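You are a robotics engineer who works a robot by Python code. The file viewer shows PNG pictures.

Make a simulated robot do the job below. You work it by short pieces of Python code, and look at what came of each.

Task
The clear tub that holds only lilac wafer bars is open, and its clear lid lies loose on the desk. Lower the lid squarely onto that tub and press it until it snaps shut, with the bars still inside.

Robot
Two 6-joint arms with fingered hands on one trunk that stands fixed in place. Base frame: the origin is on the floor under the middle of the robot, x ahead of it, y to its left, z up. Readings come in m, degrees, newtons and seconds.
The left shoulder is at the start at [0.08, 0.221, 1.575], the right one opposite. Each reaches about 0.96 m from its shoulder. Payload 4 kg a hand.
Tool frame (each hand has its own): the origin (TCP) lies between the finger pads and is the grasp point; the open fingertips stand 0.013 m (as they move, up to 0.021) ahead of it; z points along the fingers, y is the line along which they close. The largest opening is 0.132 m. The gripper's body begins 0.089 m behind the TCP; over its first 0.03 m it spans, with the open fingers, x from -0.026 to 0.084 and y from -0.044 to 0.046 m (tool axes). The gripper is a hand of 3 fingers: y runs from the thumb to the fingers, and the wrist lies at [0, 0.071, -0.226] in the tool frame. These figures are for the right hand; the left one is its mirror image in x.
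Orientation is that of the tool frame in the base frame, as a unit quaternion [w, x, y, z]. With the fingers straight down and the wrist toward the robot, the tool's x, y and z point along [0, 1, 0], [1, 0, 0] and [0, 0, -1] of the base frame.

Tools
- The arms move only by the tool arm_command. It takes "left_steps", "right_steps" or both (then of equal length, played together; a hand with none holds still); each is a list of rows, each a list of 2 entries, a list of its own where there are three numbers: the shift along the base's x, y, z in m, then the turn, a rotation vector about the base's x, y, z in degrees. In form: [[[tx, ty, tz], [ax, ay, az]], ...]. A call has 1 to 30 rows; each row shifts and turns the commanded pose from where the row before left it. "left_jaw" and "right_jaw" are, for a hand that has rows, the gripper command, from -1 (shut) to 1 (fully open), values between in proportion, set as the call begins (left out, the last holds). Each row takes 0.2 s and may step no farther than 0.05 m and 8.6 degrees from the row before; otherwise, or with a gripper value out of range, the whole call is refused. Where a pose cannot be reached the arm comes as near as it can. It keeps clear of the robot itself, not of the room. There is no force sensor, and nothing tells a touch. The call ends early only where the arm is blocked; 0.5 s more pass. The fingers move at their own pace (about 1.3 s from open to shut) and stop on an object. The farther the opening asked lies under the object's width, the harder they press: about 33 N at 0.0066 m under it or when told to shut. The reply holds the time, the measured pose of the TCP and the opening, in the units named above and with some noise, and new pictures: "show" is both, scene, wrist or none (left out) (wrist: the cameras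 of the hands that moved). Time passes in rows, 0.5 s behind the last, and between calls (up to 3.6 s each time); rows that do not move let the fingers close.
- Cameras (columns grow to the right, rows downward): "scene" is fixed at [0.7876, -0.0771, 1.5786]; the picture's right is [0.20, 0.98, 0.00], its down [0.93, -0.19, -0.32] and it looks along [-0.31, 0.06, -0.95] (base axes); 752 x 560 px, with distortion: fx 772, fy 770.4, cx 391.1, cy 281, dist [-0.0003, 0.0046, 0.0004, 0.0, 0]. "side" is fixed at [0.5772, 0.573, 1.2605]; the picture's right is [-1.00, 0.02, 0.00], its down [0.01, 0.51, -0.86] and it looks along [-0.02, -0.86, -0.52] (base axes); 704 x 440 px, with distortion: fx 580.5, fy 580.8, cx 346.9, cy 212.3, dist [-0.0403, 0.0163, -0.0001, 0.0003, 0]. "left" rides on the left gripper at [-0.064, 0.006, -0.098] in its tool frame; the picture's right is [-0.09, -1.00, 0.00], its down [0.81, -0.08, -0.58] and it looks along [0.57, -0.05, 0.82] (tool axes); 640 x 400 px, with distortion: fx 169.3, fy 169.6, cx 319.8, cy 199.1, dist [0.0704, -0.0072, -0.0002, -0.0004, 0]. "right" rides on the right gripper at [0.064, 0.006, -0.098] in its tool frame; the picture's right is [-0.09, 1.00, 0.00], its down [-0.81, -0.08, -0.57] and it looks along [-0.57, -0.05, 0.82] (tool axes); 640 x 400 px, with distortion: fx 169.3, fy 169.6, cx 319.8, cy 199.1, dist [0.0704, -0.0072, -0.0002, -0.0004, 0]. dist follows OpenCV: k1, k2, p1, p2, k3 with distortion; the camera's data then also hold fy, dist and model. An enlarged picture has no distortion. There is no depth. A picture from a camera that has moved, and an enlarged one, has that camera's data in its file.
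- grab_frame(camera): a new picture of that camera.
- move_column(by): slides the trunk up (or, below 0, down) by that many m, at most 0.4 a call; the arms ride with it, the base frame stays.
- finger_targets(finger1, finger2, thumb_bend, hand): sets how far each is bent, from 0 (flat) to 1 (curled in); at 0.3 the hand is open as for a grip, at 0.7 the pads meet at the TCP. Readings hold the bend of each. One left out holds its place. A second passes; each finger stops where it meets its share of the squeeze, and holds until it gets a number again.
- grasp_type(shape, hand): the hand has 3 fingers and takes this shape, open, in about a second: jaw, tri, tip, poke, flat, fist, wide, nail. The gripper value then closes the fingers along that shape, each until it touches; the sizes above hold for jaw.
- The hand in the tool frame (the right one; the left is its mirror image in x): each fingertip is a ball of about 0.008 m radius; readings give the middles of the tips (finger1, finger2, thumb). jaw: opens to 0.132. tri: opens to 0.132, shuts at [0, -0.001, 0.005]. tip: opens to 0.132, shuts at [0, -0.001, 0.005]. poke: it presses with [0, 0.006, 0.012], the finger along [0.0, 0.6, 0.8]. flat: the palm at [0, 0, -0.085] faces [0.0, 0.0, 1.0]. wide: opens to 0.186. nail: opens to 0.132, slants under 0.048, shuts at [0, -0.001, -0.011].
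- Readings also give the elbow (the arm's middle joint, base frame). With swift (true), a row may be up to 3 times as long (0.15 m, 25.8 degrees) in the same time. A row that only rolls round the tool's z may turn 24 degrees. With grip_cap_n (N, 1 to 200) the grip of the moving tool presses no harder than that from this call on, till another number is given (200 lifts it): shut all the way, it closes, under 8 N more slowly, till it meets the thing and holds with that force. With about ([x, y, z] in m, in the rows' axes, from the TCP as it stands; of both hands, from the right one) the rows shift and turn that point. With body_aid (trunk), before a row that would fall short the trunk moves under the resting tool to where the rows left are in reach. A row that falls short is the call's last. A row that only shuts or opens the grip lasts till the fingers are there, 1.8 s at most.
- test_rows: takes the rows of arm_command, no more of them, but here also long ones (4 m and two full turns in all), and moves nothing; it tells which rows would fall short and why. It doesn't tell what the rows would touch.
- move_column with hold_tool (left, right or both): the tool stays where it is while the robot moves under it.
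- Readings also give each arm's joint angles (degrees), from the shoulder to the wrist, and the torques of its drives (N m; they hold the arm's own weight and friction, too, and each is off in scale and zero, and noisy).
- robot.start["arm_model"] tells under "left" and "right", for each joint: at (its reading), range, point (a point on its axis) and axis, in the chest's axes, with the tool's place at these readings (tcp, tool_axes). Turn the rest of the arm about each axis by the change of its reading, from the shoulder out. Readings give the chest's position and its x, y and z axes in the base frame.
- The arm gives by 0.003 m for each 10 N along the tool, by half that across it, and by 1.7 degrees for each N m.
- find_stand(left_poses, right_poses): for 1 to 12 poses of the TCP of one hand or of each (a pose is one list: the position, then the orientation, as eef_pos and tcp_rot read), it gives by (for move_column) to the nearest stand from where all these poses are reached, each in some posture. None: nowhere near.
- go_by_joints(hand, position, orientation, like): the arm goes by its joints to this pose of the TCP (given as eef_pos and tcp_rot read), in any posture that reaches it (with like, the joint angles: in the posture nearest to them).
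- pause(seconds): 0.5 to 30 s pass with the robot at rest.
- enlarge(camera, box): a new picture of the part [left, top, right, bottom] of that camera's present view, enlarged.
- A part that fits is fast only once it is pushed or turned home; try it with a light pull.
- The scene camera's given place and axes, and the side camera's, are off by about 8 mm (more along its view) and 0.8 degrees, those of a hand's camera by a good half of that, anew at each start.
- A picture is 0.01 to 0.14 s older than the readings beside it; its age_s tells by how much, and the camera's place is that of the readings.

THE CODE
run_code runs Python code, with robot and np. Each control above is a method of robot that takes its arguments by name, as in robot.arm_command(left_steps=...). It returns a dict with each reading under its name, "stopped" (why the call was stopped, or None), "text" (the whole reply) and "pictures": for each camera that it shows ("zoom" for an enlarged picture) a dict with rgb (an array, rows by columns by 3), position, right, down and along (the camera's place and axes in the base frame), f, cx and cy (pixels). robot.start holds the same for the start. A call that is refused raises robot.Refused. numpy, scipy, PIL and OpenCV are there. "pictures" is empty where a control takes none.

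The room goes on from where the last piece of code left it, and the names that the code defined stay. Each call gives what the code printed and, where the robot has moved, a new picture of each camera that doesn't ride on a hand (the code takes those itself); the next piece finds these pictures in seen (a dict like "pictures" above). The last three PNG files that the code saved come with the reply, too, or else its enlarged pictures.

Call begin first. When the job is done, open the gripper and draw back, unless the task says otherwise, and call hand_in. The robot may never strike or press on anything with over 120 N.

Request:
begin()

```text
The code runs in /workdir/runs/start0.
time: 0.0
left_eef_pos: [0.6004, 0.2202, 0.9568]
left_tcp_rot: [-0.001, 0.707, 0.707, -0.001]
left_gripper_width: 0.132
left_shape: jaw
left_bend: [0.3, 0.3, 0.3]
left_fingertips: [[-0.0129, 0.0741, 0.0051], [0.0123, 0.0744, 0.0048], [-0.0003, -0.0748, 0.0044]]
left_joint angles: [0.0, 39.1, 0.0, 36.3, 0.0, -115.2, 0.0]
left_joint torques: [0.81, 23.34, 0.17, 4.09, 0.04, -0.69, 0.3]
left_elbow: [0.3431, 0.2194, 1.3102]
right_eef_pos: [0.5946, -0.2857, 0.9577]
right_tcp_rot: [0.0, 0.707, 0.707, 0.0]
right_gripper_width: 0.132
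right_shape: jaw
right_bend: [0.3, 0.3, 0.3]
right_fingertips: [[0.0111, 0.0738, 0.0048], [-0.0123, 0.0739, 0.0048], [0.0001, -0.0747, 0.004]]
right_joint angles: [6.4, 38.1, 0.0, 38.2, -4.5, -115.9, -6.9]
right_joint torques: [0.65, 17.74, 0.89, 9.46, -0.1, -0.44, -0.02]
right_elbow: [0.3388, -0.2501, 1.3037]
trunk travel left (down, up): [-0.827, 0.013]
chest position: [0.0064, -0.0008, 1.5758]
chest axes: [[1.0, -0.0002, -0.0036], [0.0002, 1.0, 0.0002], [0.0036, -0.0002, 1.0]]
at 0 s; pictures: scene, side
```

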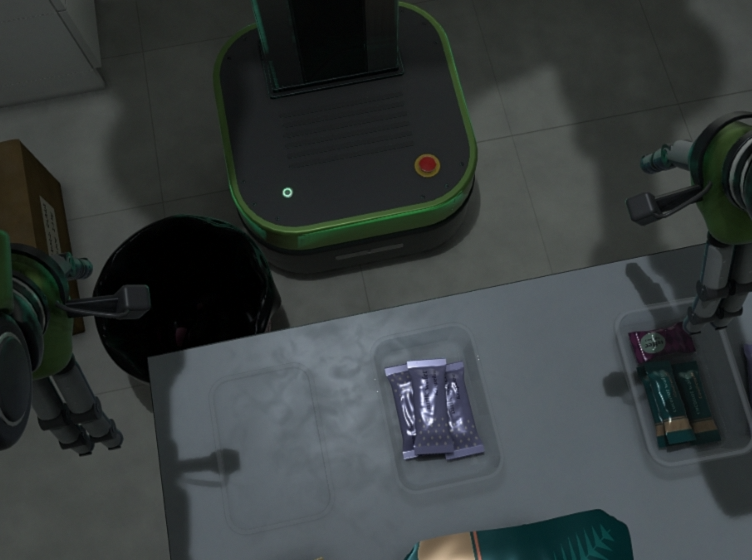

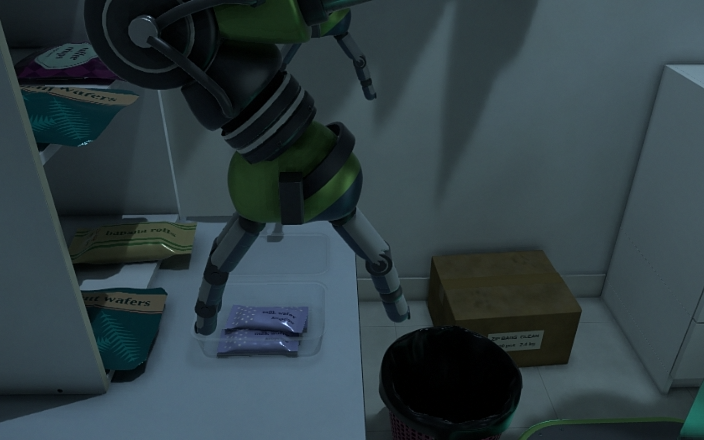

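```python
import numpy as np, cv2
from PIL import Image
print(robot.start.keys())
print(robot.start['arm_model'])
for k,v in robot.start['pictures'].items():
    print(k,{a:(b if a!='rgb' else b.shape) for a,b in v.items()})
def save(img,name,gain=1.0,scale=1):
    a=np.clip(img.astype(float)*gain,0,255).astype(np.uint8)
    if scale!=1: a=cv2.resize(a,None,fx=scale,fy=scale,interpolation=cv2.INTER_CUBIC)
    Image.fromarray(a).save(name)
r=robot.enlarge(camera='scene',box=[190,310,530,560])
z=r['pictures']['zoom']; print({a:(b if a!='rgb' else b.shape) for a,b in z.items()})
save(z['rgb'],'a.png',1.8)
r=robot.grab_frame(camera='right'); save(r['pictures']['right']['rgb'],'b.png',1.5,2)
r=robot.grab_frame(camera='left'); save(r['pictures']['left']['rgb'],'c.png',1.5,2)
```

```text
dict_keys(['stopped', 'text', 'time', 'left_eef_pos', 'left_tcp_rot', 'left_gripper_width', 'left_shape', 'left_bend', 'left_fingertips', 'left_joint angles', 'left_joint torques', 'left_elbow', 'right_eef_pos', 'right_tcp_rot', 'right_gripper_width', 'right_shape', 'right_bend', 'right_fingertips', 'right_joint angles', 'right_joint torques', 'right_elbow', 'trunk travel left (down, up)', 'chest position', 'chest axes', 'pictures', 'arm_model'])
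{'left': {'at': [0.01, 39.07, 0.0, 36.31, 0.01, -115.24, -0.01], 'range': [[-107.0, 107.0], [-66.0, 124.0], [0.0, 0.0], [2.0, 147.0], [-164.0, 164.0], [-115.0, 115.0], [-172.0, 172.0]], 'point': [[0.074, 0.2211, 0.104], [0.0744, 0.2211, 0.0004], [0.1456, 0.2211, -0.0867], [0.3412, 0.2211, -0.2659], [0.4377, 0.2211, -0.3299], [0.663, 0.2211, -0.3877], [0.6183, 0.2211, -0.4416]], 'axis': [[-0.0036, 0.0002, 1.0], [0.0001, -1.0, 0.0002], [0.0, 0.0, 0.0], [0.0001, -1.0, 0.0002], [-0.9686, -0.0001, 0.2488], [0.0002, -1.0, 0.0003], [0.6381, 0.0004, 0.77]], 'slides': [False, False, False, False, False, False, False], 'tcp': [0.5936, 0.221, -0.6138], 'tool_axes': [[-0.0001, 1.0, -0.0004], [1.0, 0.0001, 0.0061], [0.0061, -0.0004, -1.0]]}, 'right': {'at': [6.37, 38.12, 0.0, 38.18, -4.52, -115.93, -6.87], 'range': [[-107.0, 107.0], [-66.0, 124.0], [0.0, 0.0], [2.0, 147.0], [-164.0, 164.0], [-115.0, 115.0], [-172.0, 172.0]], 'point': [[0.074, -0.2205, 0.1041], [0.0744, -0.2205, 0.0005], [0.1437, -0.2283, -0.0878], [0.3351, -0.2496, -0.2702], [0.432, -0.2604, -0.3326], [0.6568, -0.2855, -0.3869], [0.6121, -0.2855, -0.4408]], 'axis': [[0.0036, -0.0002, -1.0], [-0.111, -0.9938, -0.0002], [0.0, 0.0, 0.0], [-0.111, -0.9938, -0.0002], [0.9664, -0.1079, -0.2333], [-0.0923, -0.9928, 0.0764], [-0.6383, 0.0001, -0.7698]], 'slides': [False, False, False, False, False, False, False], 'tcp': [0.5874, -0.2855, -0.6129], 'tool_axes': [[0.0003, 1.0, -0.0001], [1.0, -0.0003, 0.0059], [0.0059, -0.0001, -1.0]]}}
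scene {'position': array([ 0.7876, -0.0771,  1.5786]), 'right': array([0.1984, 0.9801, 0.    ]), 'down': array([ 0.9301, -0.1882, -0.3154]), 'along': array([-0.3091,  0.0626, -0.949 ]), 'f': 772.0, 'cx': 391.1, 'cy': 281.0, 'fy': 770.4, 'dist': array([-0.0003,  0.0046,  0.0004,  0.    ,  0.    ]), 'model': 'radial', 'age_s': 0.096, 'rgb': (560, 752, 3)}
right {'position': array([ 0.6017, -0.2213,  1.0549]), 'right': array([ 0.9956, -0.0935, -0.0017]), 'down': array([-0.0755, -0.8148,  0.5749]), 'along': array([-0.055 , -0.5722, -0.8183]), 'f': 169.3, 'cx': 319.8, 'cy': 199.1, 'fy': 169.6, 'dist': array([ 0.0704, -0.0072, -0.0002, -0.0004,  0.    ]), 'model': 'radial', 'age_s': 0.112, 'rgb': (400, 640, 3)}
left {'position': array([0.6069, 0.1566, 1.0532]), 'right': array([-0.9956, -0.0933,  0.0011]), 'down': array([-0.0756,  0.8143,  0.5755]), 'along': array([-0.0546,  0.5729, -0.8178]), 'f': 169.3, 'cx': 319.8, 'cy': 199.1, 'fy': 169.6, 'dist': array([ 0.0704, -0.0072, -0.0002, -0.0004,  0.    ]), 'model': 'radial', 'age_s': 0.109, 'rgb': (400, 640, 3)}
side {'position': array([0.5772, 0.573 , 1.2605]), 'right': array([-0.9998,  0.0209,  0.    ]), 'down': array([ 0.0108,  0.5149, -0.8572]), 'along': array([-0.0179, -0.857 , -0.515 ]), 'f': 580.5, 'cx': 346.9, 'cy': 212.3, 'fy': 580.8, 'dist': array([-0.0403,  0.0163, -0.0001,  0.0003,  0.    ]), 'model': 'radial', 'age_s': 0.113, 'rgb': (440, 704, 3)}
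{'position': array([ 0.7876, -0.0771,  1.5786]), 'right': array([0.1984, 0.9801, 0.    ]), 'down': array([ 0.9301, -0.1882, -0.3154]), 'along': array([-0.3091,  0.0626, -0.949 ]), 'f': 1707.7, 'cx': 444.6, 'cy': -60.9, 'age_s': 0.096, 'rgb': (561, 752, 3)}
at 0 s; pictures: a.png, b.png, c.png
```

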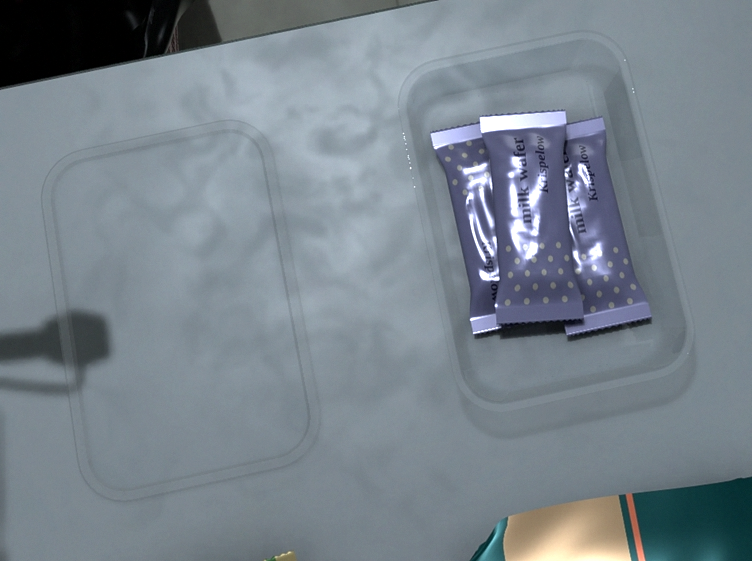

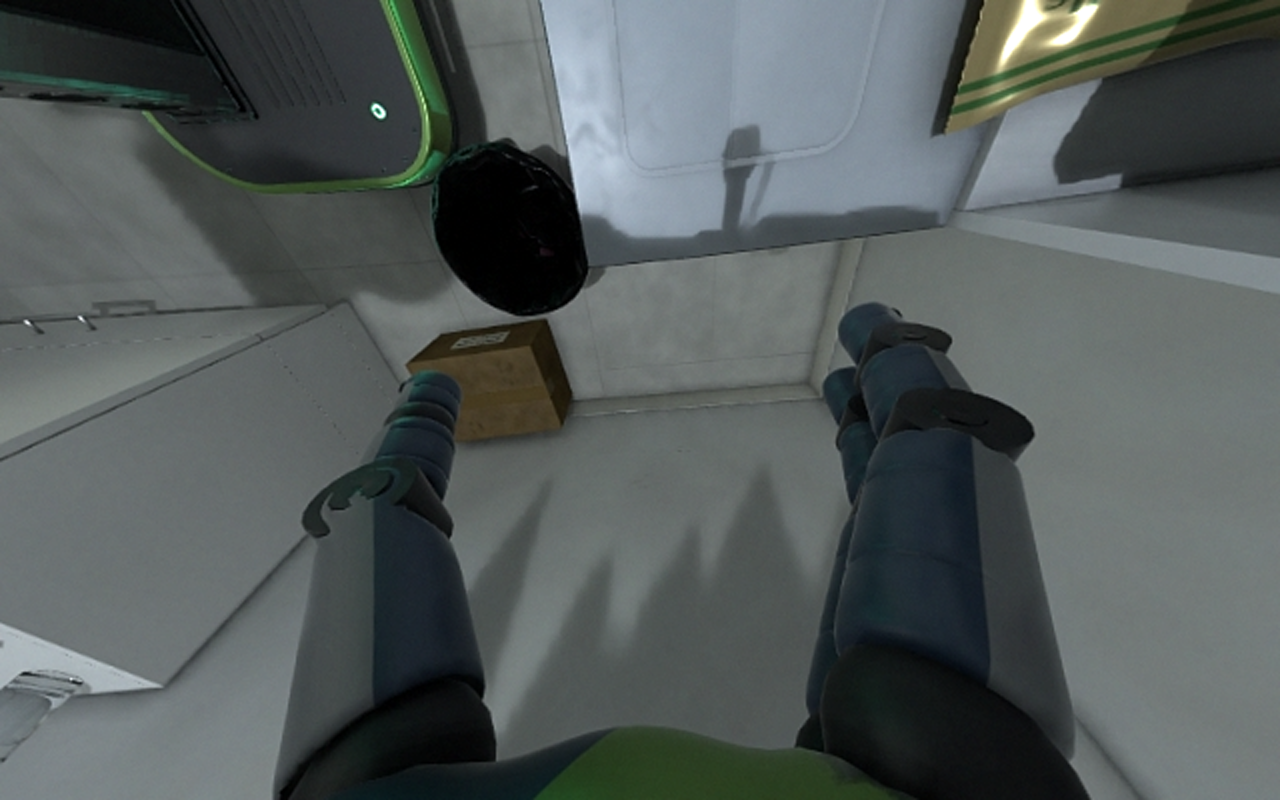

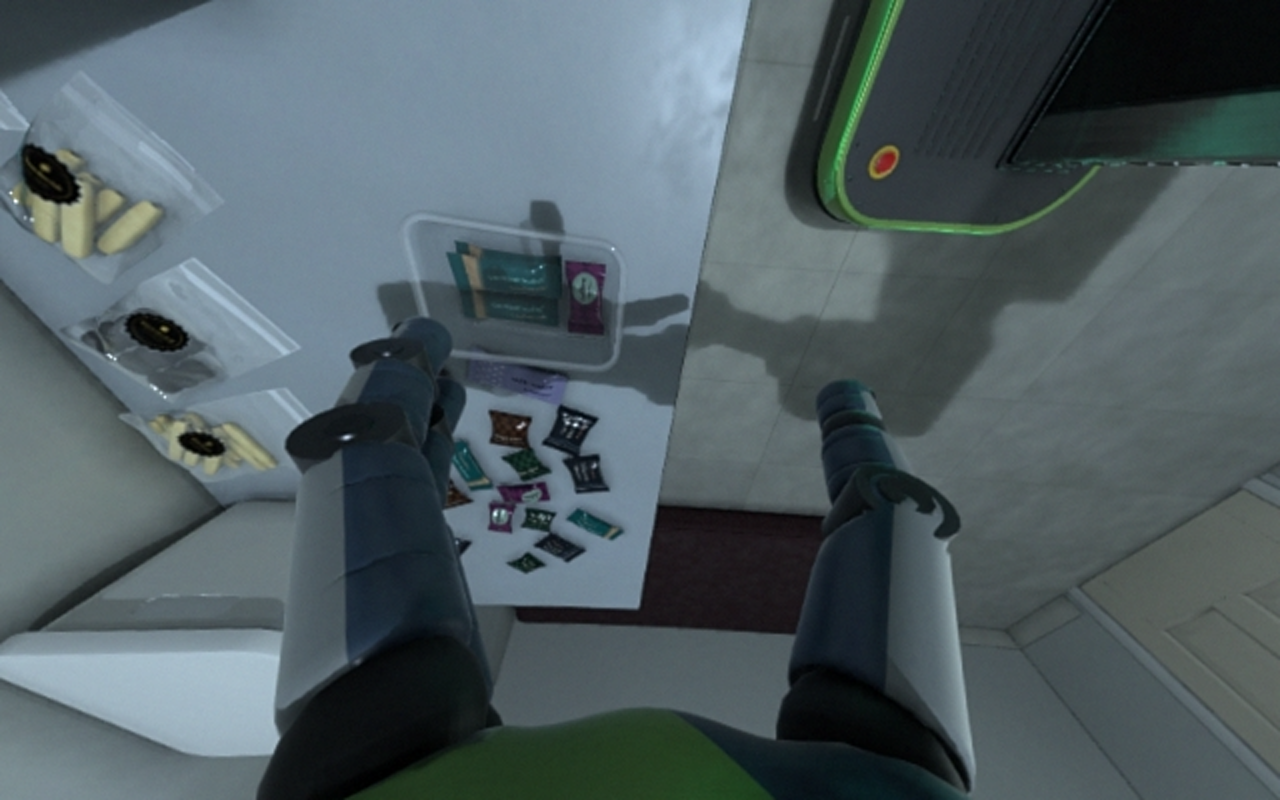

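```python
def enh(img,lo=1,hi=99.5):
    a=img.astype(float); l,h=np.percentile(a,[lo,hi]); return np.clip((a-l)/(h-l)*255,0,255).astype(np.uint8)
Z={}
def zoom(cam,box,name,scale=1.5,lo=1,hi=99.5):
    r=robot.enlarge(camera=cam,box=box); z=r['pictures']['zoom']; Z[name]=z
    save(enh(z['rgb'],lo,hi),name+'.png',1,scale); print(name,z['rgb'].shape,z['f'],z['cx'],z['cy']); return z
zoom('side',[170,210,370,380],'s1')
zoom('scene',[195,350,365,550],'l1',lo=3,hi=99.9)
zoom('scene',[355,310,525,510],'t1',hi=97)
```

```text
s1 (442, 704, 3) 1498.2 552.0 5.7
l1 (561, 752, 3) 2162.2 687.0 -193.8
t1 (561, 752, 3) 2161.3 239.0 -81.4
at 0 s; pictures: s1.png, l1.png, t1.png
```

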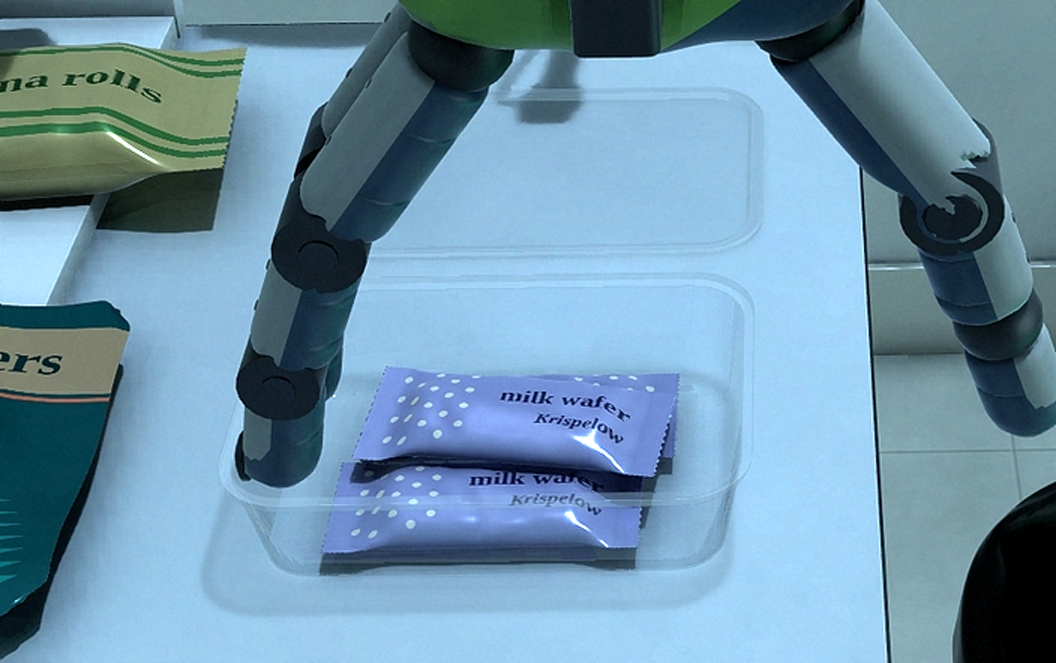

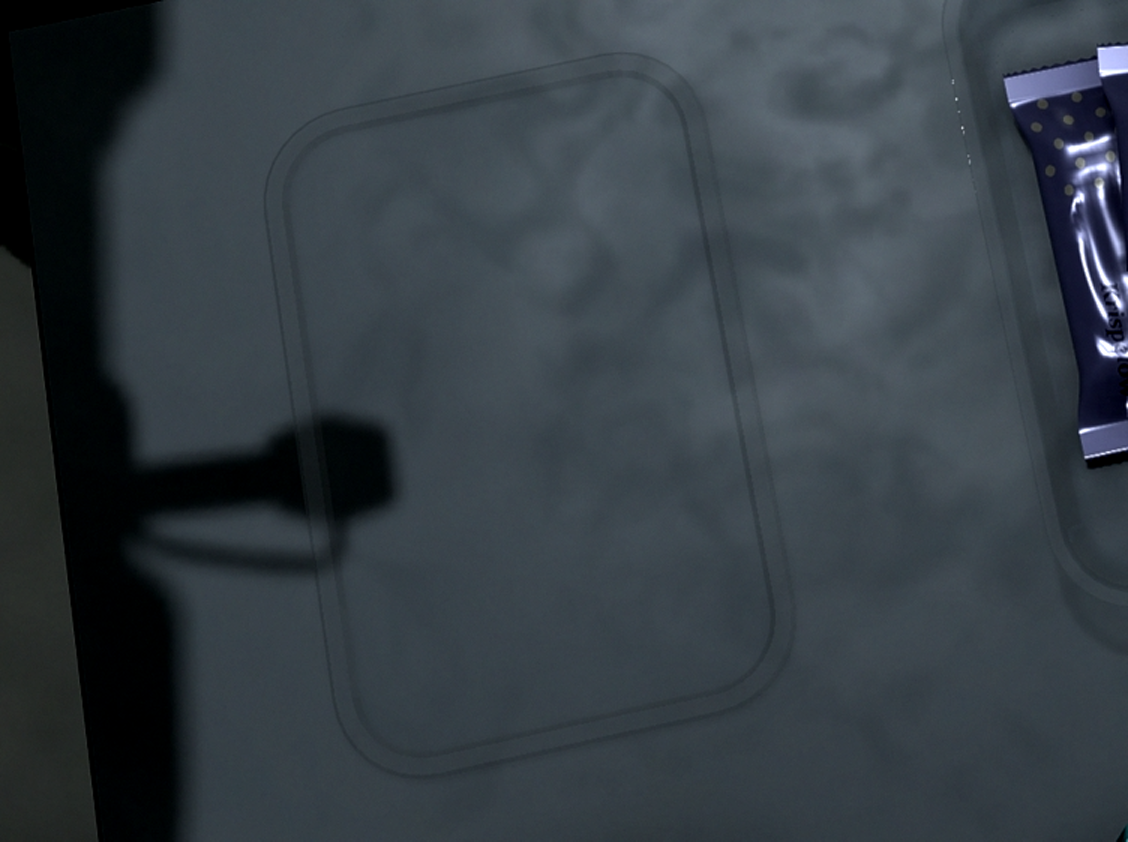

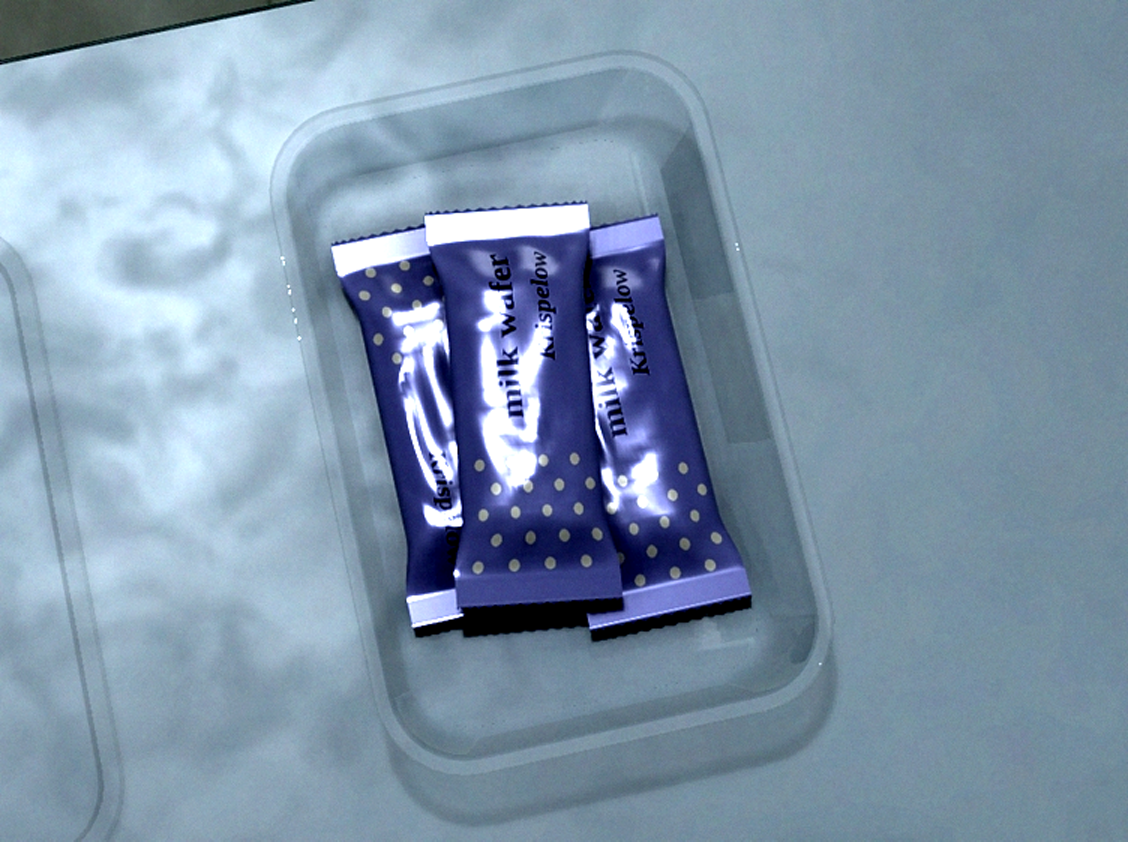

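```python
from scipy.spatial.transform import Rotation as Rot
from scipy.optimize import least_squares
def Kof(c):
    return np.array([[c['f'],0,c['cx']],[0,c.get('fy',c['f']),c['cy']],[0,0,1.]]), np.array(c.get('dist',np.zeros(5)),float)
def Rof(c):
    M=np.array([c['right'],c['down'],c['along']],float); u,s,vt=np.linalg.svd(M); return u@vt
def ray(c,uv):
    K,d=Kof(c)
    p=cv2.undistortPointsIter(np.array(uv,float).reshape(-1,1,2),K,d,None,None,(cv2.TERM_CRITERIA_COUNT|cv2.TERM_CRITERIA_EPS,100,1e-9)).reshape(-1,2)
    v=np.c_[p,np.ones(len(p))]@Rof(c); v/=np.linalg.norm(v,axis=1)[:,None]
    return v if np.ndim(uv)>1 else v[0]
def proj(c,P):
    K,d=Kof(c); P=np.atleast_2d(P); q=(P-c['position'])@Rof(c).T
    return cv2.projectPoints(q.reshape(-1,1,3),np.zeros(3),np.zeros(3),K,d)[0].reshape(-1,2)
def onz(c,uv,z):
    v=ray(c,uv); p=np.array(c['position']); 
    return p+v*((z-p[2])/v[...,2])[...,None] if np.ndim(v)>1 else p+v*((z-p[2])/v[2])
def tri(obs):
    A=np.zeros((3,3)); b=np.zeros(3)
    for c,uv in obs:
        v=ray(c,uv); M=np.eye(3)-np.outer(v,v); A+=M; b+=M@c['position']
    p=np.linalg.solve(A,b)
    return p,[float(np.linalg.norm(np.cross(p-c['position'],ray(c,uv)))) for c,uv in obs]
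def u(x,y,s=1.5): return ((x+.5)/s-.5,(y+.5)/s-.5)
np.set_printoptions(precision=4,suppress=True)
S=robot.start['pictures']
print('desk corner',tri([(S['scene'],(148,357)),(S['right'],u(588,267,2))]))
# top bar corners
print(tri([(Z['t1'],u(426,213)),(Z['s1'],u(680,373))]))
print(tri([(Z['t1'],u(588,203)),(Z['s1'],u(657,476))]))
print(tri([(Z['t1'],u(457,608)),(Z['s1'],u(386,367))]))
print(tri([(Z['t1'],u(622,598)),(Z['s1'],u(354,459))]))
print('low',tri([(Z['t1'],u(751,595)),(Z['s1'],u(322,554))]))
print('low',tri([(Z['t1'],u(658,214)),(Z['s1'],u(639,547))]))
```

```text
desk corner (array([ 0.5511, -0.2962,  0.7533]), [0.0036981609100739635, 0.00369816091007423])
(array([ 0.6142, -0.0237,  0.7575]), [0.00138268902733976, 0.0013826890273398035])
(array([0.6195, 0.0189, 0.7503]), [0.002412031458300895, 0.002412031458301003])
(array([ 0.7149, -0.0357,  0.7524]), [0.003323735024384629, 0.003323735024384785])
(array([0.7201, 0.0056, 0.7477]), [0.003117146646195047, 0.00311714664619476])
low (array([0.7255, 0.0392, 0.7379]), [0.0036463041878286606, 0.0036463041878287117])
low (array([0.6242, 0.038 , 0.7378]), [0.003174999076206266, 0.0031749990762063533])
at 0 s; pictures: none, as the robot has not moved
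```

```python
for zz in (0.735,0.745):
    L=onz(Z['l1'],[u(*p) for p in [(470,80),(750,370),(570,747),(298,440)]],zz); print(L, np.linalg.norm(L[0]-L[2]),np.linalg.norm(L[1]-L[3]))
for zz in (0.78,0.79):
    L=onz(Z['t1'],[u(*p) for p in [(470,77),(770,360),(620,742),(318,430)]],zz); print(L, np.linalg.norm(L[0]-L[2]),np.linalg.norm(L[1]-L[3]))
for sgn in (1,-1):
    r=robot.test_rows(right_steps=[[[0.02,0.1,0],[0,0,90*sgn]],[[0.04,0,-0.21],[0,0,0]],[[0,0,0.1],[0,0,0]],[[0,0.19,0],[0,0,0]],[[0,0,-0.06],[0,0,0]]])
    print(sgn,r['text'])
```

```text
[[ 0.5845 -0.187   0.735 ]
 [ 0.6736 -0.1275  0.735 ]
 [ 0.7556 -0.1871  0.735 ]
 [ 0.6681 -0.2435  0.735 ]] 0.1711661659516184 0.11612545996068359
[[ 0.5869 -0.1857  0.745 ]
 [ 0.675  -0.1269  0.745 ]
 [ 0.756  -0.1858  0.745 ]
 [ 0.6695 -0.2416  0.745 ]] 0.16913716920017674 0.11474891349362946
[[ 0.5853 -0.0073  0.78  ]
 [ 0.6708  0.0504  0.78  ]
 [ 0.7526 -0.0064  0.78  ]
 [ 0.6655 -0.0626  0.78  ]] 0.1672600079209395 0.1130663891274397
[[ 0.5879 -0.0081  0.79  ]
 [ 0.6722  0.0488  0.79  ]
 [ 0.753  -0.0073  0.79  ]
 [ 0.667  -0.0628  0.79  ]] 0.16516559259510752 0.11165058160017398
1 right hand would fall short: row 2, 3, 4, 5 (row 2: the arm is stretched; short by 0.143 m and 0.0 degrees; the last pose is in reach with the trunk moved by -0.25 m; with body_aid the robot looks for a place from which the rows are in reach)
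right fingertips at the last pose, as now bent (base frame): [[0.64, 0.078, 0.784], [0.664, 0.078, 0.784], [0.652, -0.071, 0.785]]
-1 right hand would fall short: row 2, 3, 4, 5 (row 2: the arm is stretched; short by 0.134 m and 0.0 degrees; the last pose is in reach with the trunk moved by -0.25 m; with body_aid the robot looks for a place from which the rows are in reach)
right fingertips at the last pose, as now bent (base frame): [[0.664, -0.07, 0.784], [0.64, -0.07, 0.784], [0.652, 0.079, 0.785]]
at 0 s; pictures: scene, side
```

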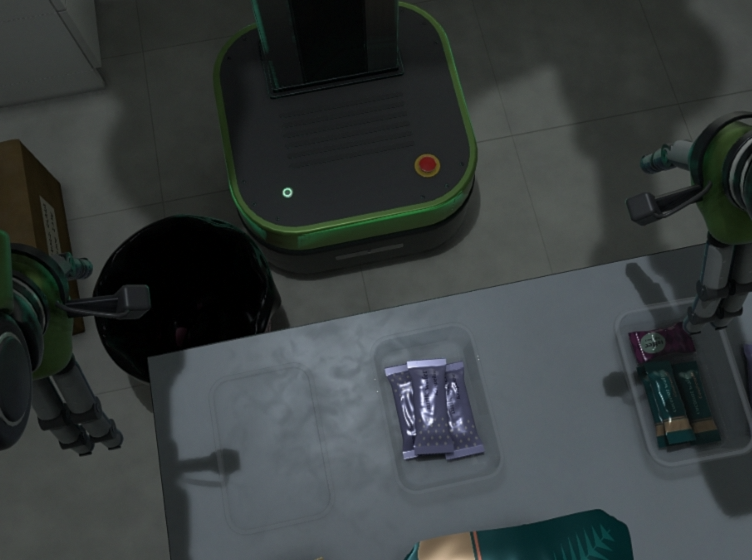

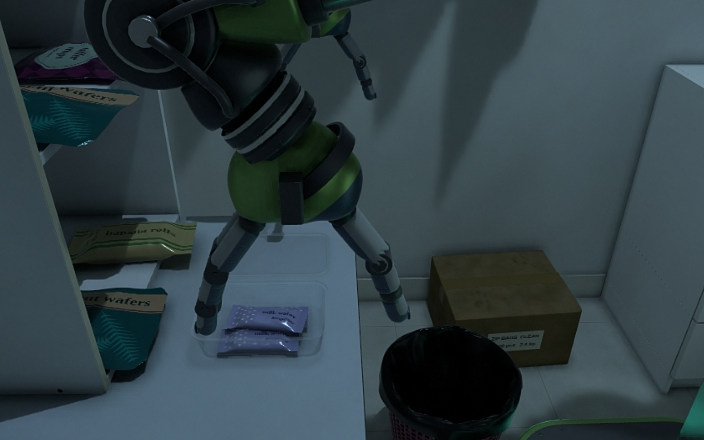

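```python
def q2R(q): return Rot.from_quat([q[1],q[2],q[3],q[0]])
def R2q(R): q=R.as_quat(); return [q[3],q[0],q[1],q[2]]
R0=Rot.from_matrix(np.array([[0,1,0],[1,0,0],[0,0,-1.]]).T)
def Rz(a): return Rot.from_euler('z',a,degrees=True)
RR=Rz(90)*R0; RL=Rz(-90)*R0
print(robot.find_stand(right_poses=[[0.67,-0.186,0.745]+R2q(RR),[0.67,-0.007,0.79]+R2q(RR),[0.67,-0.1,0.92]+R2q(RR),[0.62,-0.1,0.92]+R2q(RR),[0.74,-0.0,0.79]+R2q(RR)],left_poses=[[0.45,0.28,0.9]+R2q(RL),[0.6,0.15,0.9]+R2q(RL)])['text'])
print(robot.test_rows(right_steps=[[[0.0,0.08,0.0],[0,0,90]]],left_steps=[[[-0.13,0.06,0.03],[0,0,-90]]])['text'])
```

```text
by: None
left hand would fall short: row 1 (row 1: joint 5 at its end (1 is at the shoulder); short by 0.143 m and 87.0 degrees; another posture of the arm reaches the last pose; with body_aid the robot looks for a place from which the rows are in reach)
left fingertips at the last pose, as now bent (base frame): [[0.457, 0.207, 0.983], [0.481, 0.207, 0.983], [0.468, 0.356, 0.984]]
right fingertips at the last pose, as now bent (base frame): [[0.58, -0.132, 0.954], [0.604, -0.132, 0.954], [0.592, -0.281, 0.955]]
at 0 s; pictures: scene, side
```

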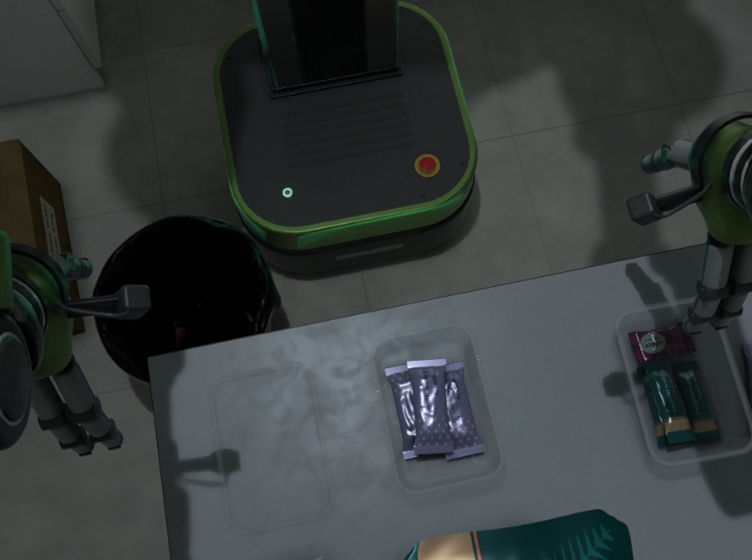

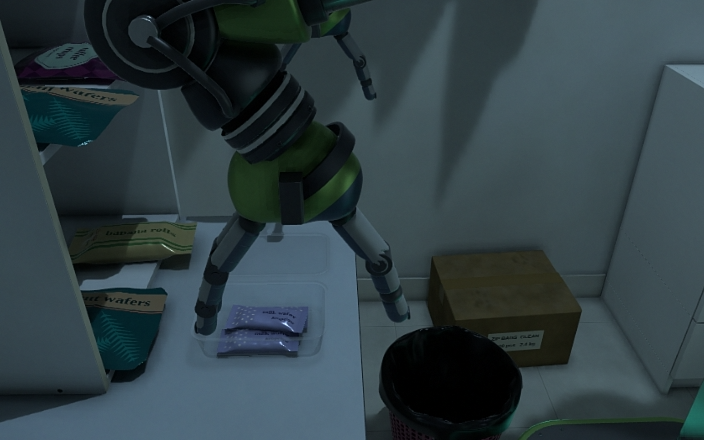

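```python
AM=robot.start['arm_model']
def fk(hand,q,chest_z):
    m=AM[hand]; R=np.eye(3); t=np.zeros(3); pts=[]
    for i in range(7):
        p=np.array(m['point'][i]); a=np.array(m['axis'][i]); pts.append(R@p+t)
        if np.linalg.norm(a)<.5: continue
        Ri=Rot.from_rotvec(a/np.linalg.norm(a)*np.radians(q[i]-m['at'][i])).as_matrix()
        t=R@(p-Ri@p)+t; R=R@Ri
    C=np.array(robot.start['chest axes']).T; c=np.array([0.0064,-0.0008,chest_z])
    return C@(R@np.array(m['tcp'])+t)+c, C@R@np.array(m['tool_axes']).T, np.array(pts)@C.T+c
def ik(hand,p,R,cz,q0=None):
    q0=np.array(AM[hand]['at'] if q0 is None else q0,float); idx=[0,1,3,4,5,6]
    def f(x):
        q=q0.copy(); q[idx]=x; P,M,_=fk(hand,q,cz)
        return np.r_[(P-p)*5,(Rot.from_matrix(M)*R.inv()).as_rotvec()]
    s=least_squares(f,q0[idx]); q=q0.copy(); q[idx]=s.x
    return q.round(0),round(float(np.linalg.norm(s.fun)),3)
print(fk('right',AM['right']['at'],1.5758)[:2])
for yaw in (90,-90):
  for cz in (1.45,1.40,1.35,1.3):
    print(yaw,cz)
    for p in [(0.67,-0.186,0.745),(0.67,-0.007,0.79),(0.67,-0.1,0.92),(0.74,0,0.79)]:
        print('   ',p,ik('right',np.array(p),Rz(yaw)*R0,cz,[6,38,0,38,0,-80,np.sign(yaw)*60]))
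```

```text
(array([ 0.5915, -0.2863,  0.9607]), array([[ 0.0005,  1.    ,  0.0023],
       [ 1.    , -0.0005,  0.0001],
       [ 0.0001,  0.0023, -1.    ]]))
90 1.45
    (0.67, -0.186, 0.745) (array([-10.,  44.,   0.,  12., -43., -65., -58.]), 0.168)
    (0.67, -0.007, 0.79) (array([-25.,  49.,   0.,  12., -36., -74., -50.]), 0.226)
    (0.67, -0.1, 0.92) (array([ -18.,   42.,    0.,   46.,  -38., -100.,  -75.]), 0.0)
    (0.74, 0, 0.79) (array([-23.,  51.,   0.,  12., -38., -67., -50.]), 0.429)
90 1.4
    (0.67, -0.186, 0.745) (array([-10.,  48.,   0.,  12., -41., -72., -62.]), 0.056)
    (0.67, -0.007, 0.79) (array([-26.,  53.,   0.,  12., -36., -81., -53.]), 0.13)
    (0.67, -0.1, 0.92) (array([ -18.,   41.,    0.,   56.,  -40., -107.,  -80.]), 0.0)
    (0.74, 0, 0.79) (array([-23.,  54.,   0.,  12., -37., -73., -53.]), 0.333)
90 1.35
    (0.67, -0.186, 0.745) (array([-10.,  42.,   0.,  33., -39., -85., -73.]), 0.0)
    (0.67, -0.007, 0.79) (array([-26.,  57.,   0.,  12., -35., -87., -57.]), 0.047)
    (0.67, -0.1, 0.92) (array([ -18.,   42.,    0.,   62.,  -41., -113.,  -86.]), 0.0)
    (0.74, 0, 0.79) (array([-24.,  58.,   0.,  12., -36., -79., -56.]), 0.25)
90 1.3
    (0.67, -0.186, 0.745) (array([-10.,  38.,   0.,  49., -39., -94., -80.]), 0.0)
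    (0.67, -0.007, 0.79) (array([-26.,  53.,   0.,  28., -36., -99., -64.]), 0.0)
    (0.67, -0.1, 0.92) (array([ -18.,   44.,    0.,   67.,  -44., -118.,  -91.]), 0.0)
    (0.74, 0, 0.79) (array([-24.,  62.,   0.,  12., -36., -85., -59.]), 0.18)
-90 1.45
    (0.67, -0.186, 0.745) (array([  3.,  44.,   0.,  12.,  45., -61.,  62.]), 0.146)
    (0.67, -0.007, 0.79) (array([-14.,  48.,   0.,  12.,  48., -56.,  77.]), 0.093)
    (0.67, -0.1, 0.92) (array([ -5.,  35.,   0.,  58.,  40., -89.,  96.]), 0.0)
    (0.74, 0, 0.79) (array([-14.,  49.,   0.,  12.,  49., -50.,  74.]), 0.311)
-90 1.4
    (0.67, -0.186, 0.745) (array([  3.,  48.,   0.,  12.,  43., -68.,  67.]), 0.032)
    (0.67, -0.007, 0.79) (array([-14.,  57.,   0.,   2.,  47., -58.,  78.]), 0.0)
    (0.67, -0.1, 0.92) (array([ -5.,  35.,   0.,  66.,  40., -95., 101.]), 0.0)
    (0.74, 0, 0.79) (array([-13.,  53.,   0.,  12.,  46., -56.,  79.]), 0.207)
-90 1.35
    (0.67, -0.186, 0.745) (array([  3.,  39.,   0.,  39.,  40., -83.,  79.]), 0.0)
    (0.67, -0.007, 0.79) (array([-14.,  40.,   0.,  44.,  40., -77.,  97.]), 0.0)
    (0.67, -0.1, 0.92) (array([  -5.,   37.,    0.,   72.,   41., -101.,  106.]), 0.0)
    (0.74, 0, 0.79) (array([-13.,  57.,   0.,  12.,  44., -62.,  84.]), 0.118)
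-90 1.3
    (0.67, -0.186, 0.745) (array([  3.,  36.,   0.,  53.,  40., -91.,  86.]), 0.0)
    (0.67, -0.007, 0.79) (array([-14.,  38.,   0.,  56.,  39., -84., 103.]), 0.0)
    (0.67, -0.1, 0.92) (array([  -5.,   39.,    0.,   76.,   42., -106.,  110.]), 0.0)
    (0.74, 0, 0.79) (array([-13.,  61.,   0.,  12.,  42., -67.,  88.]), 0.043)
at 0 s; pictures: none, as the robot has not moved
```

```python
ST={'r':robot.start}
def rd(r): 
    ST['r']=r; return r
CMD={'left':[np.array(robot.start['left_eef_pos']),q2R(robot.start['left_tcp_rot'])],'right':[np.array(robot.start['right_eef_pos']),q2R(robot.start['right_tcp_rot'])]}
def rows_to(p0,R0_,p,R,step=0.03,ang=7,n=None):
    d=np.array(p)-p0; rv=(R*R0_.inv()).as_rotvec(degrees=True)
    n=n or int(max(1,np.ceil(np.linalg.norm(d)/step),np.ceil(np.linalg.norm(rv)/ang)))
    return [[(d/n).tolist(),(rv/n).tolist()] for _ in range(n)]
def rep(r,h):
    R=q2R(r[h+'_tcp_rot'])
    print(h,'t',r['time'],'pos',r[h+'_eef_pos'],'eul',(R*R0.inv()).as_euler('zyx',degrees=True).round(2),'w',r[h+'_gripper_width'],'q',r[h+'_joint angles'],'stop',r['stopped'],'chest',r['chest position'][2])
def go(h,p=None,R=None,step=0.03,ang=7,jaw=None,show=None,test=False,**kw):
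    p0,Rc=CMD[h]; p=p0 if p is None else np.array(p,float); R=Rc if R is None else R
    rows=rows_to(p0,Rc,p,R,step,ang); a={h+'_steps':rows}
    if test: print(robot.test_rows(**a)['text']); return
    if jaw is not None: a[h+'_jaw']=jaw
    if show: a['show']=show
    r=rd(robot.arm_command(**a,**kw)); CMD[h]=[p,R]; rep(r,h)
    if r['stopped'] or 'short' in r['text']: print(r['text'])
    return r
RR=Rz(-90)*R0
RLp=Rot.from_euler('y',-50,degrees=True)*R0
print(ik('left',np.array([0.52,0.28,1.2]),RLp,1.575))
print(ik('right',np.array([0.62,-0.19,0.9]),RR,1.575,[6,38,0,38,0,-80,60]),ik('right',np.array([0.62,-0.19,0.9]),RR,1.30,[6,38,0,38,0,-80,60]))
go('left',[0.52,0.28,1.2],RLp,test=True)
go('right',[0.60,-0.2,0.92],RR,test=True)
```

```text
(array([  11.,   -0.,    0.,  132.,    2., -122.,  -10.]), 0.0)
(array([  4.,  32.,   0.,  38.,  41., -77.,  74.]), 0.0) (array([   4.,   30.,    0.,   88.,   45., -114.,  106.]), 0.0)
left hand would fall short: row 1, 2, 3, 4, 5, 6, 7, 8, 9 (row 1: joint 5 at its end (1 is at the shoulder); short by 0.028 m and 5.0 degrees; no clear posture reaches the last pose from here; it does with the tool turned by [7.0, -11.0, 8.0] degrees about the base axes; with body_aid the robot looks for a place from which the rows are in reach)
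left fingertips at the last pose, as now bent (base frame): [[0.57, 0.268, 1.255], [0.57, 0.292, 1.255], [0.473, 0.28, 1.141]]
every row is in reach
right fingertips at the last pose, as now bent (base frame): [[0.61, -0.274, 0.916], [0.586, -0.274, 0.916], [0.598, -0.125, 0.917]]
at 0 s; pictures: scene, side
```

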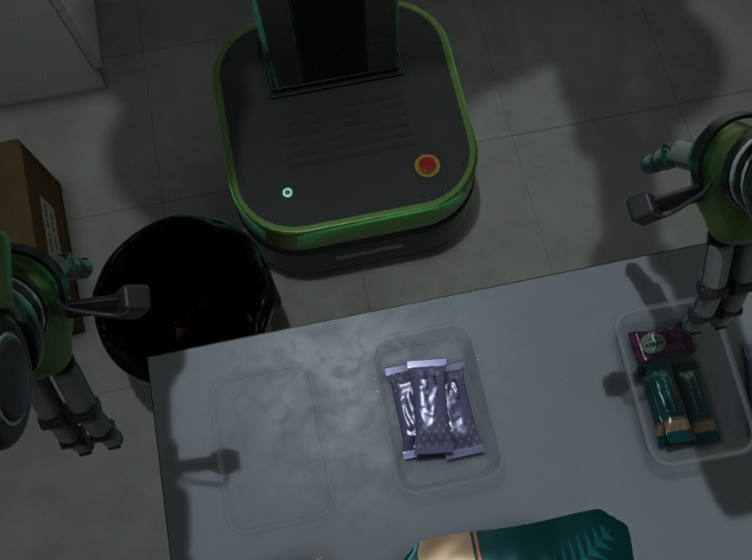

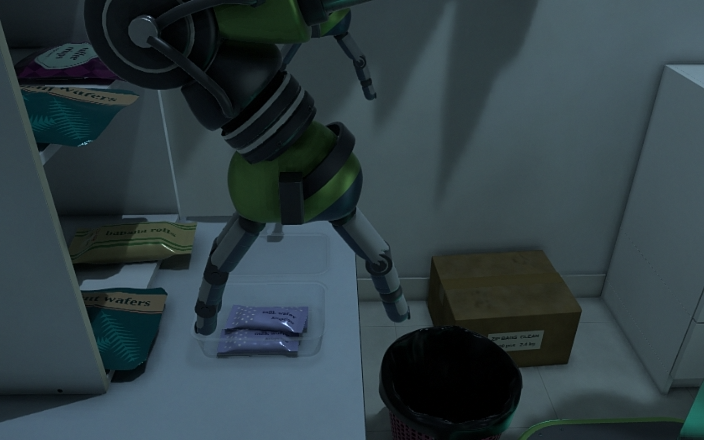

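```python
def Ry(a): return Rot.from_euler('y',a,degrees=True)
def Rx(a): return Rot.from_euler('x',a,degrees=True)
for p,a in [((0.56,0.26,0.97),-40),((0.54,0.28,1.08),-60),((0.53,0.29,1.19),-80)]:
    print(ik('left',np.array(p),Ry(a)*R0,1.575))
rows=rows_to(*CMD['left'],(0.56,0.26,0.97),Ry(-40)*R0)+rows_to(np.array((0.56,0.26,0.97)),Ry(-40)*R0,(0.53,0.29,1.19),Ry(-80)*R0)
t=robot.test_rows(left_steps=rows)['text']; print(t)
if 'every row' in t:
    go('left',(0.56,0.26,0.97),Ry(-40)*R0)
    go('left',(0.53,0.29,1.19),Ry(-80)*R0)
    zoom('side',[0,0,380,420],'s2',scale=2)
    zoom('side',[170,210,370,380],'s1')
```

```text
(array([  6.,   1.,   0.,  93.,   0., -94.,  -6.]), 0.0)
(array([ 11., -11.,   0., 116.,   4., -86., -11.]), 0.0)
(array([ 16., -18.,   0., 130.,  11., -73., -16.]), 0.0)
left hand would fall short: row 1, 2, 3, 4 (row 1: joint 5 at its end (1 is at the shoulder); short by 0.009 m and 5.0 degrees; another posture of the arm reaches the last pose; with body_aid the robot looks for a place from which the rows are in reach)
left fingertips at the last pose, as now bent (base frame): [[0.545, 0.278, 1.263], [0.545, 0.302, 1.263], [0.519, 0.29, 1.117]]
at 0 s; pictures: scene, side
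```

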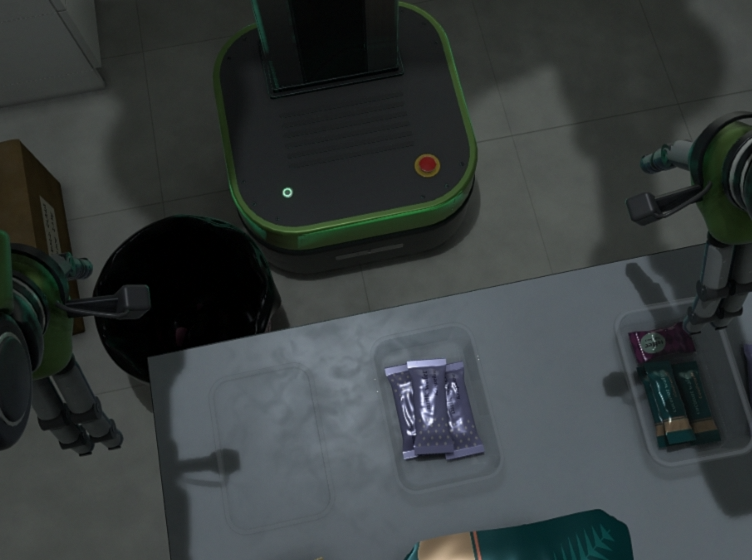

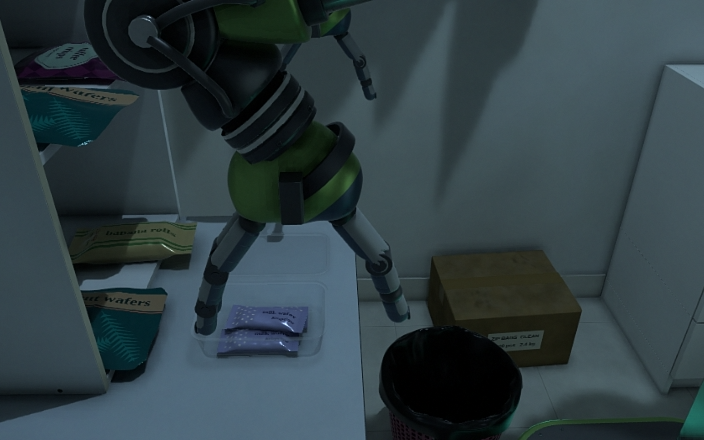

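```python
wp=[((0.60,0.23,0.925),Ry(-14)*R0),((0.56,0.26,0.97),Ry(-45)*R0),((0.53,0.29,1.19),Ry(-80)*R0)]
def path_rows(h,wp,**k):
    p0,Rc=CMD[h]; rows=[]
    for p,R in wp:
        rows+=rows_to(p0,Rc,p,R,**k); p0=np.array(p); Rc=R
    return rows
t=robot.test_rows(left_steps=path_rows('left',wp))['text']; print(t)
if 'every row' in t:
    for p,R in wp: go('left',p,R)
    zoom('side',[0,0,380,420],'s2',scale=2)
    zoom('side',[170,210,370,380],'s1')
```

```text
every row is in reach
left fingertips at the last pose, as now bent (base frame): [[0.545, 0.278, 1.263], [0.545, 0.302, 1.263], [0.519, 0.29, 1.117]]
left t 2.1 pos [0.5978, 0.2306, 0.9259] eul [  0.   -13.97  -0.  ] w 0.132 q [1.2, 25.4, 0.0, 56.1, -0.4, -107.2, -1.2] stop None chest 1.5757
left t 3.7 pos [0.5578, 0.2607, 0.9706] eul [ -0.21 -45.08  -0.09] w 0.132 q [6.3, -2.2, 0.0, 95.5, 0.6, -88.2, -6.4] stop None chest 1.5734
left t 5.9 pos [0.5285, 0.29, 1.1917] eul [ -1.07 -79.95  -0.9 ] w 0.132 q [16.6, -18.9, 0.0, 131.1, 11.1, -73.5, -16.3] stop None chest 1.5734
s2 (442, 704, 3) 600.6 383.2 223.1
s1 (442, 704, 3) 1498.2 552.0 5.7
at 6 s; pictures: scene, side, s2.png, s1.png
```

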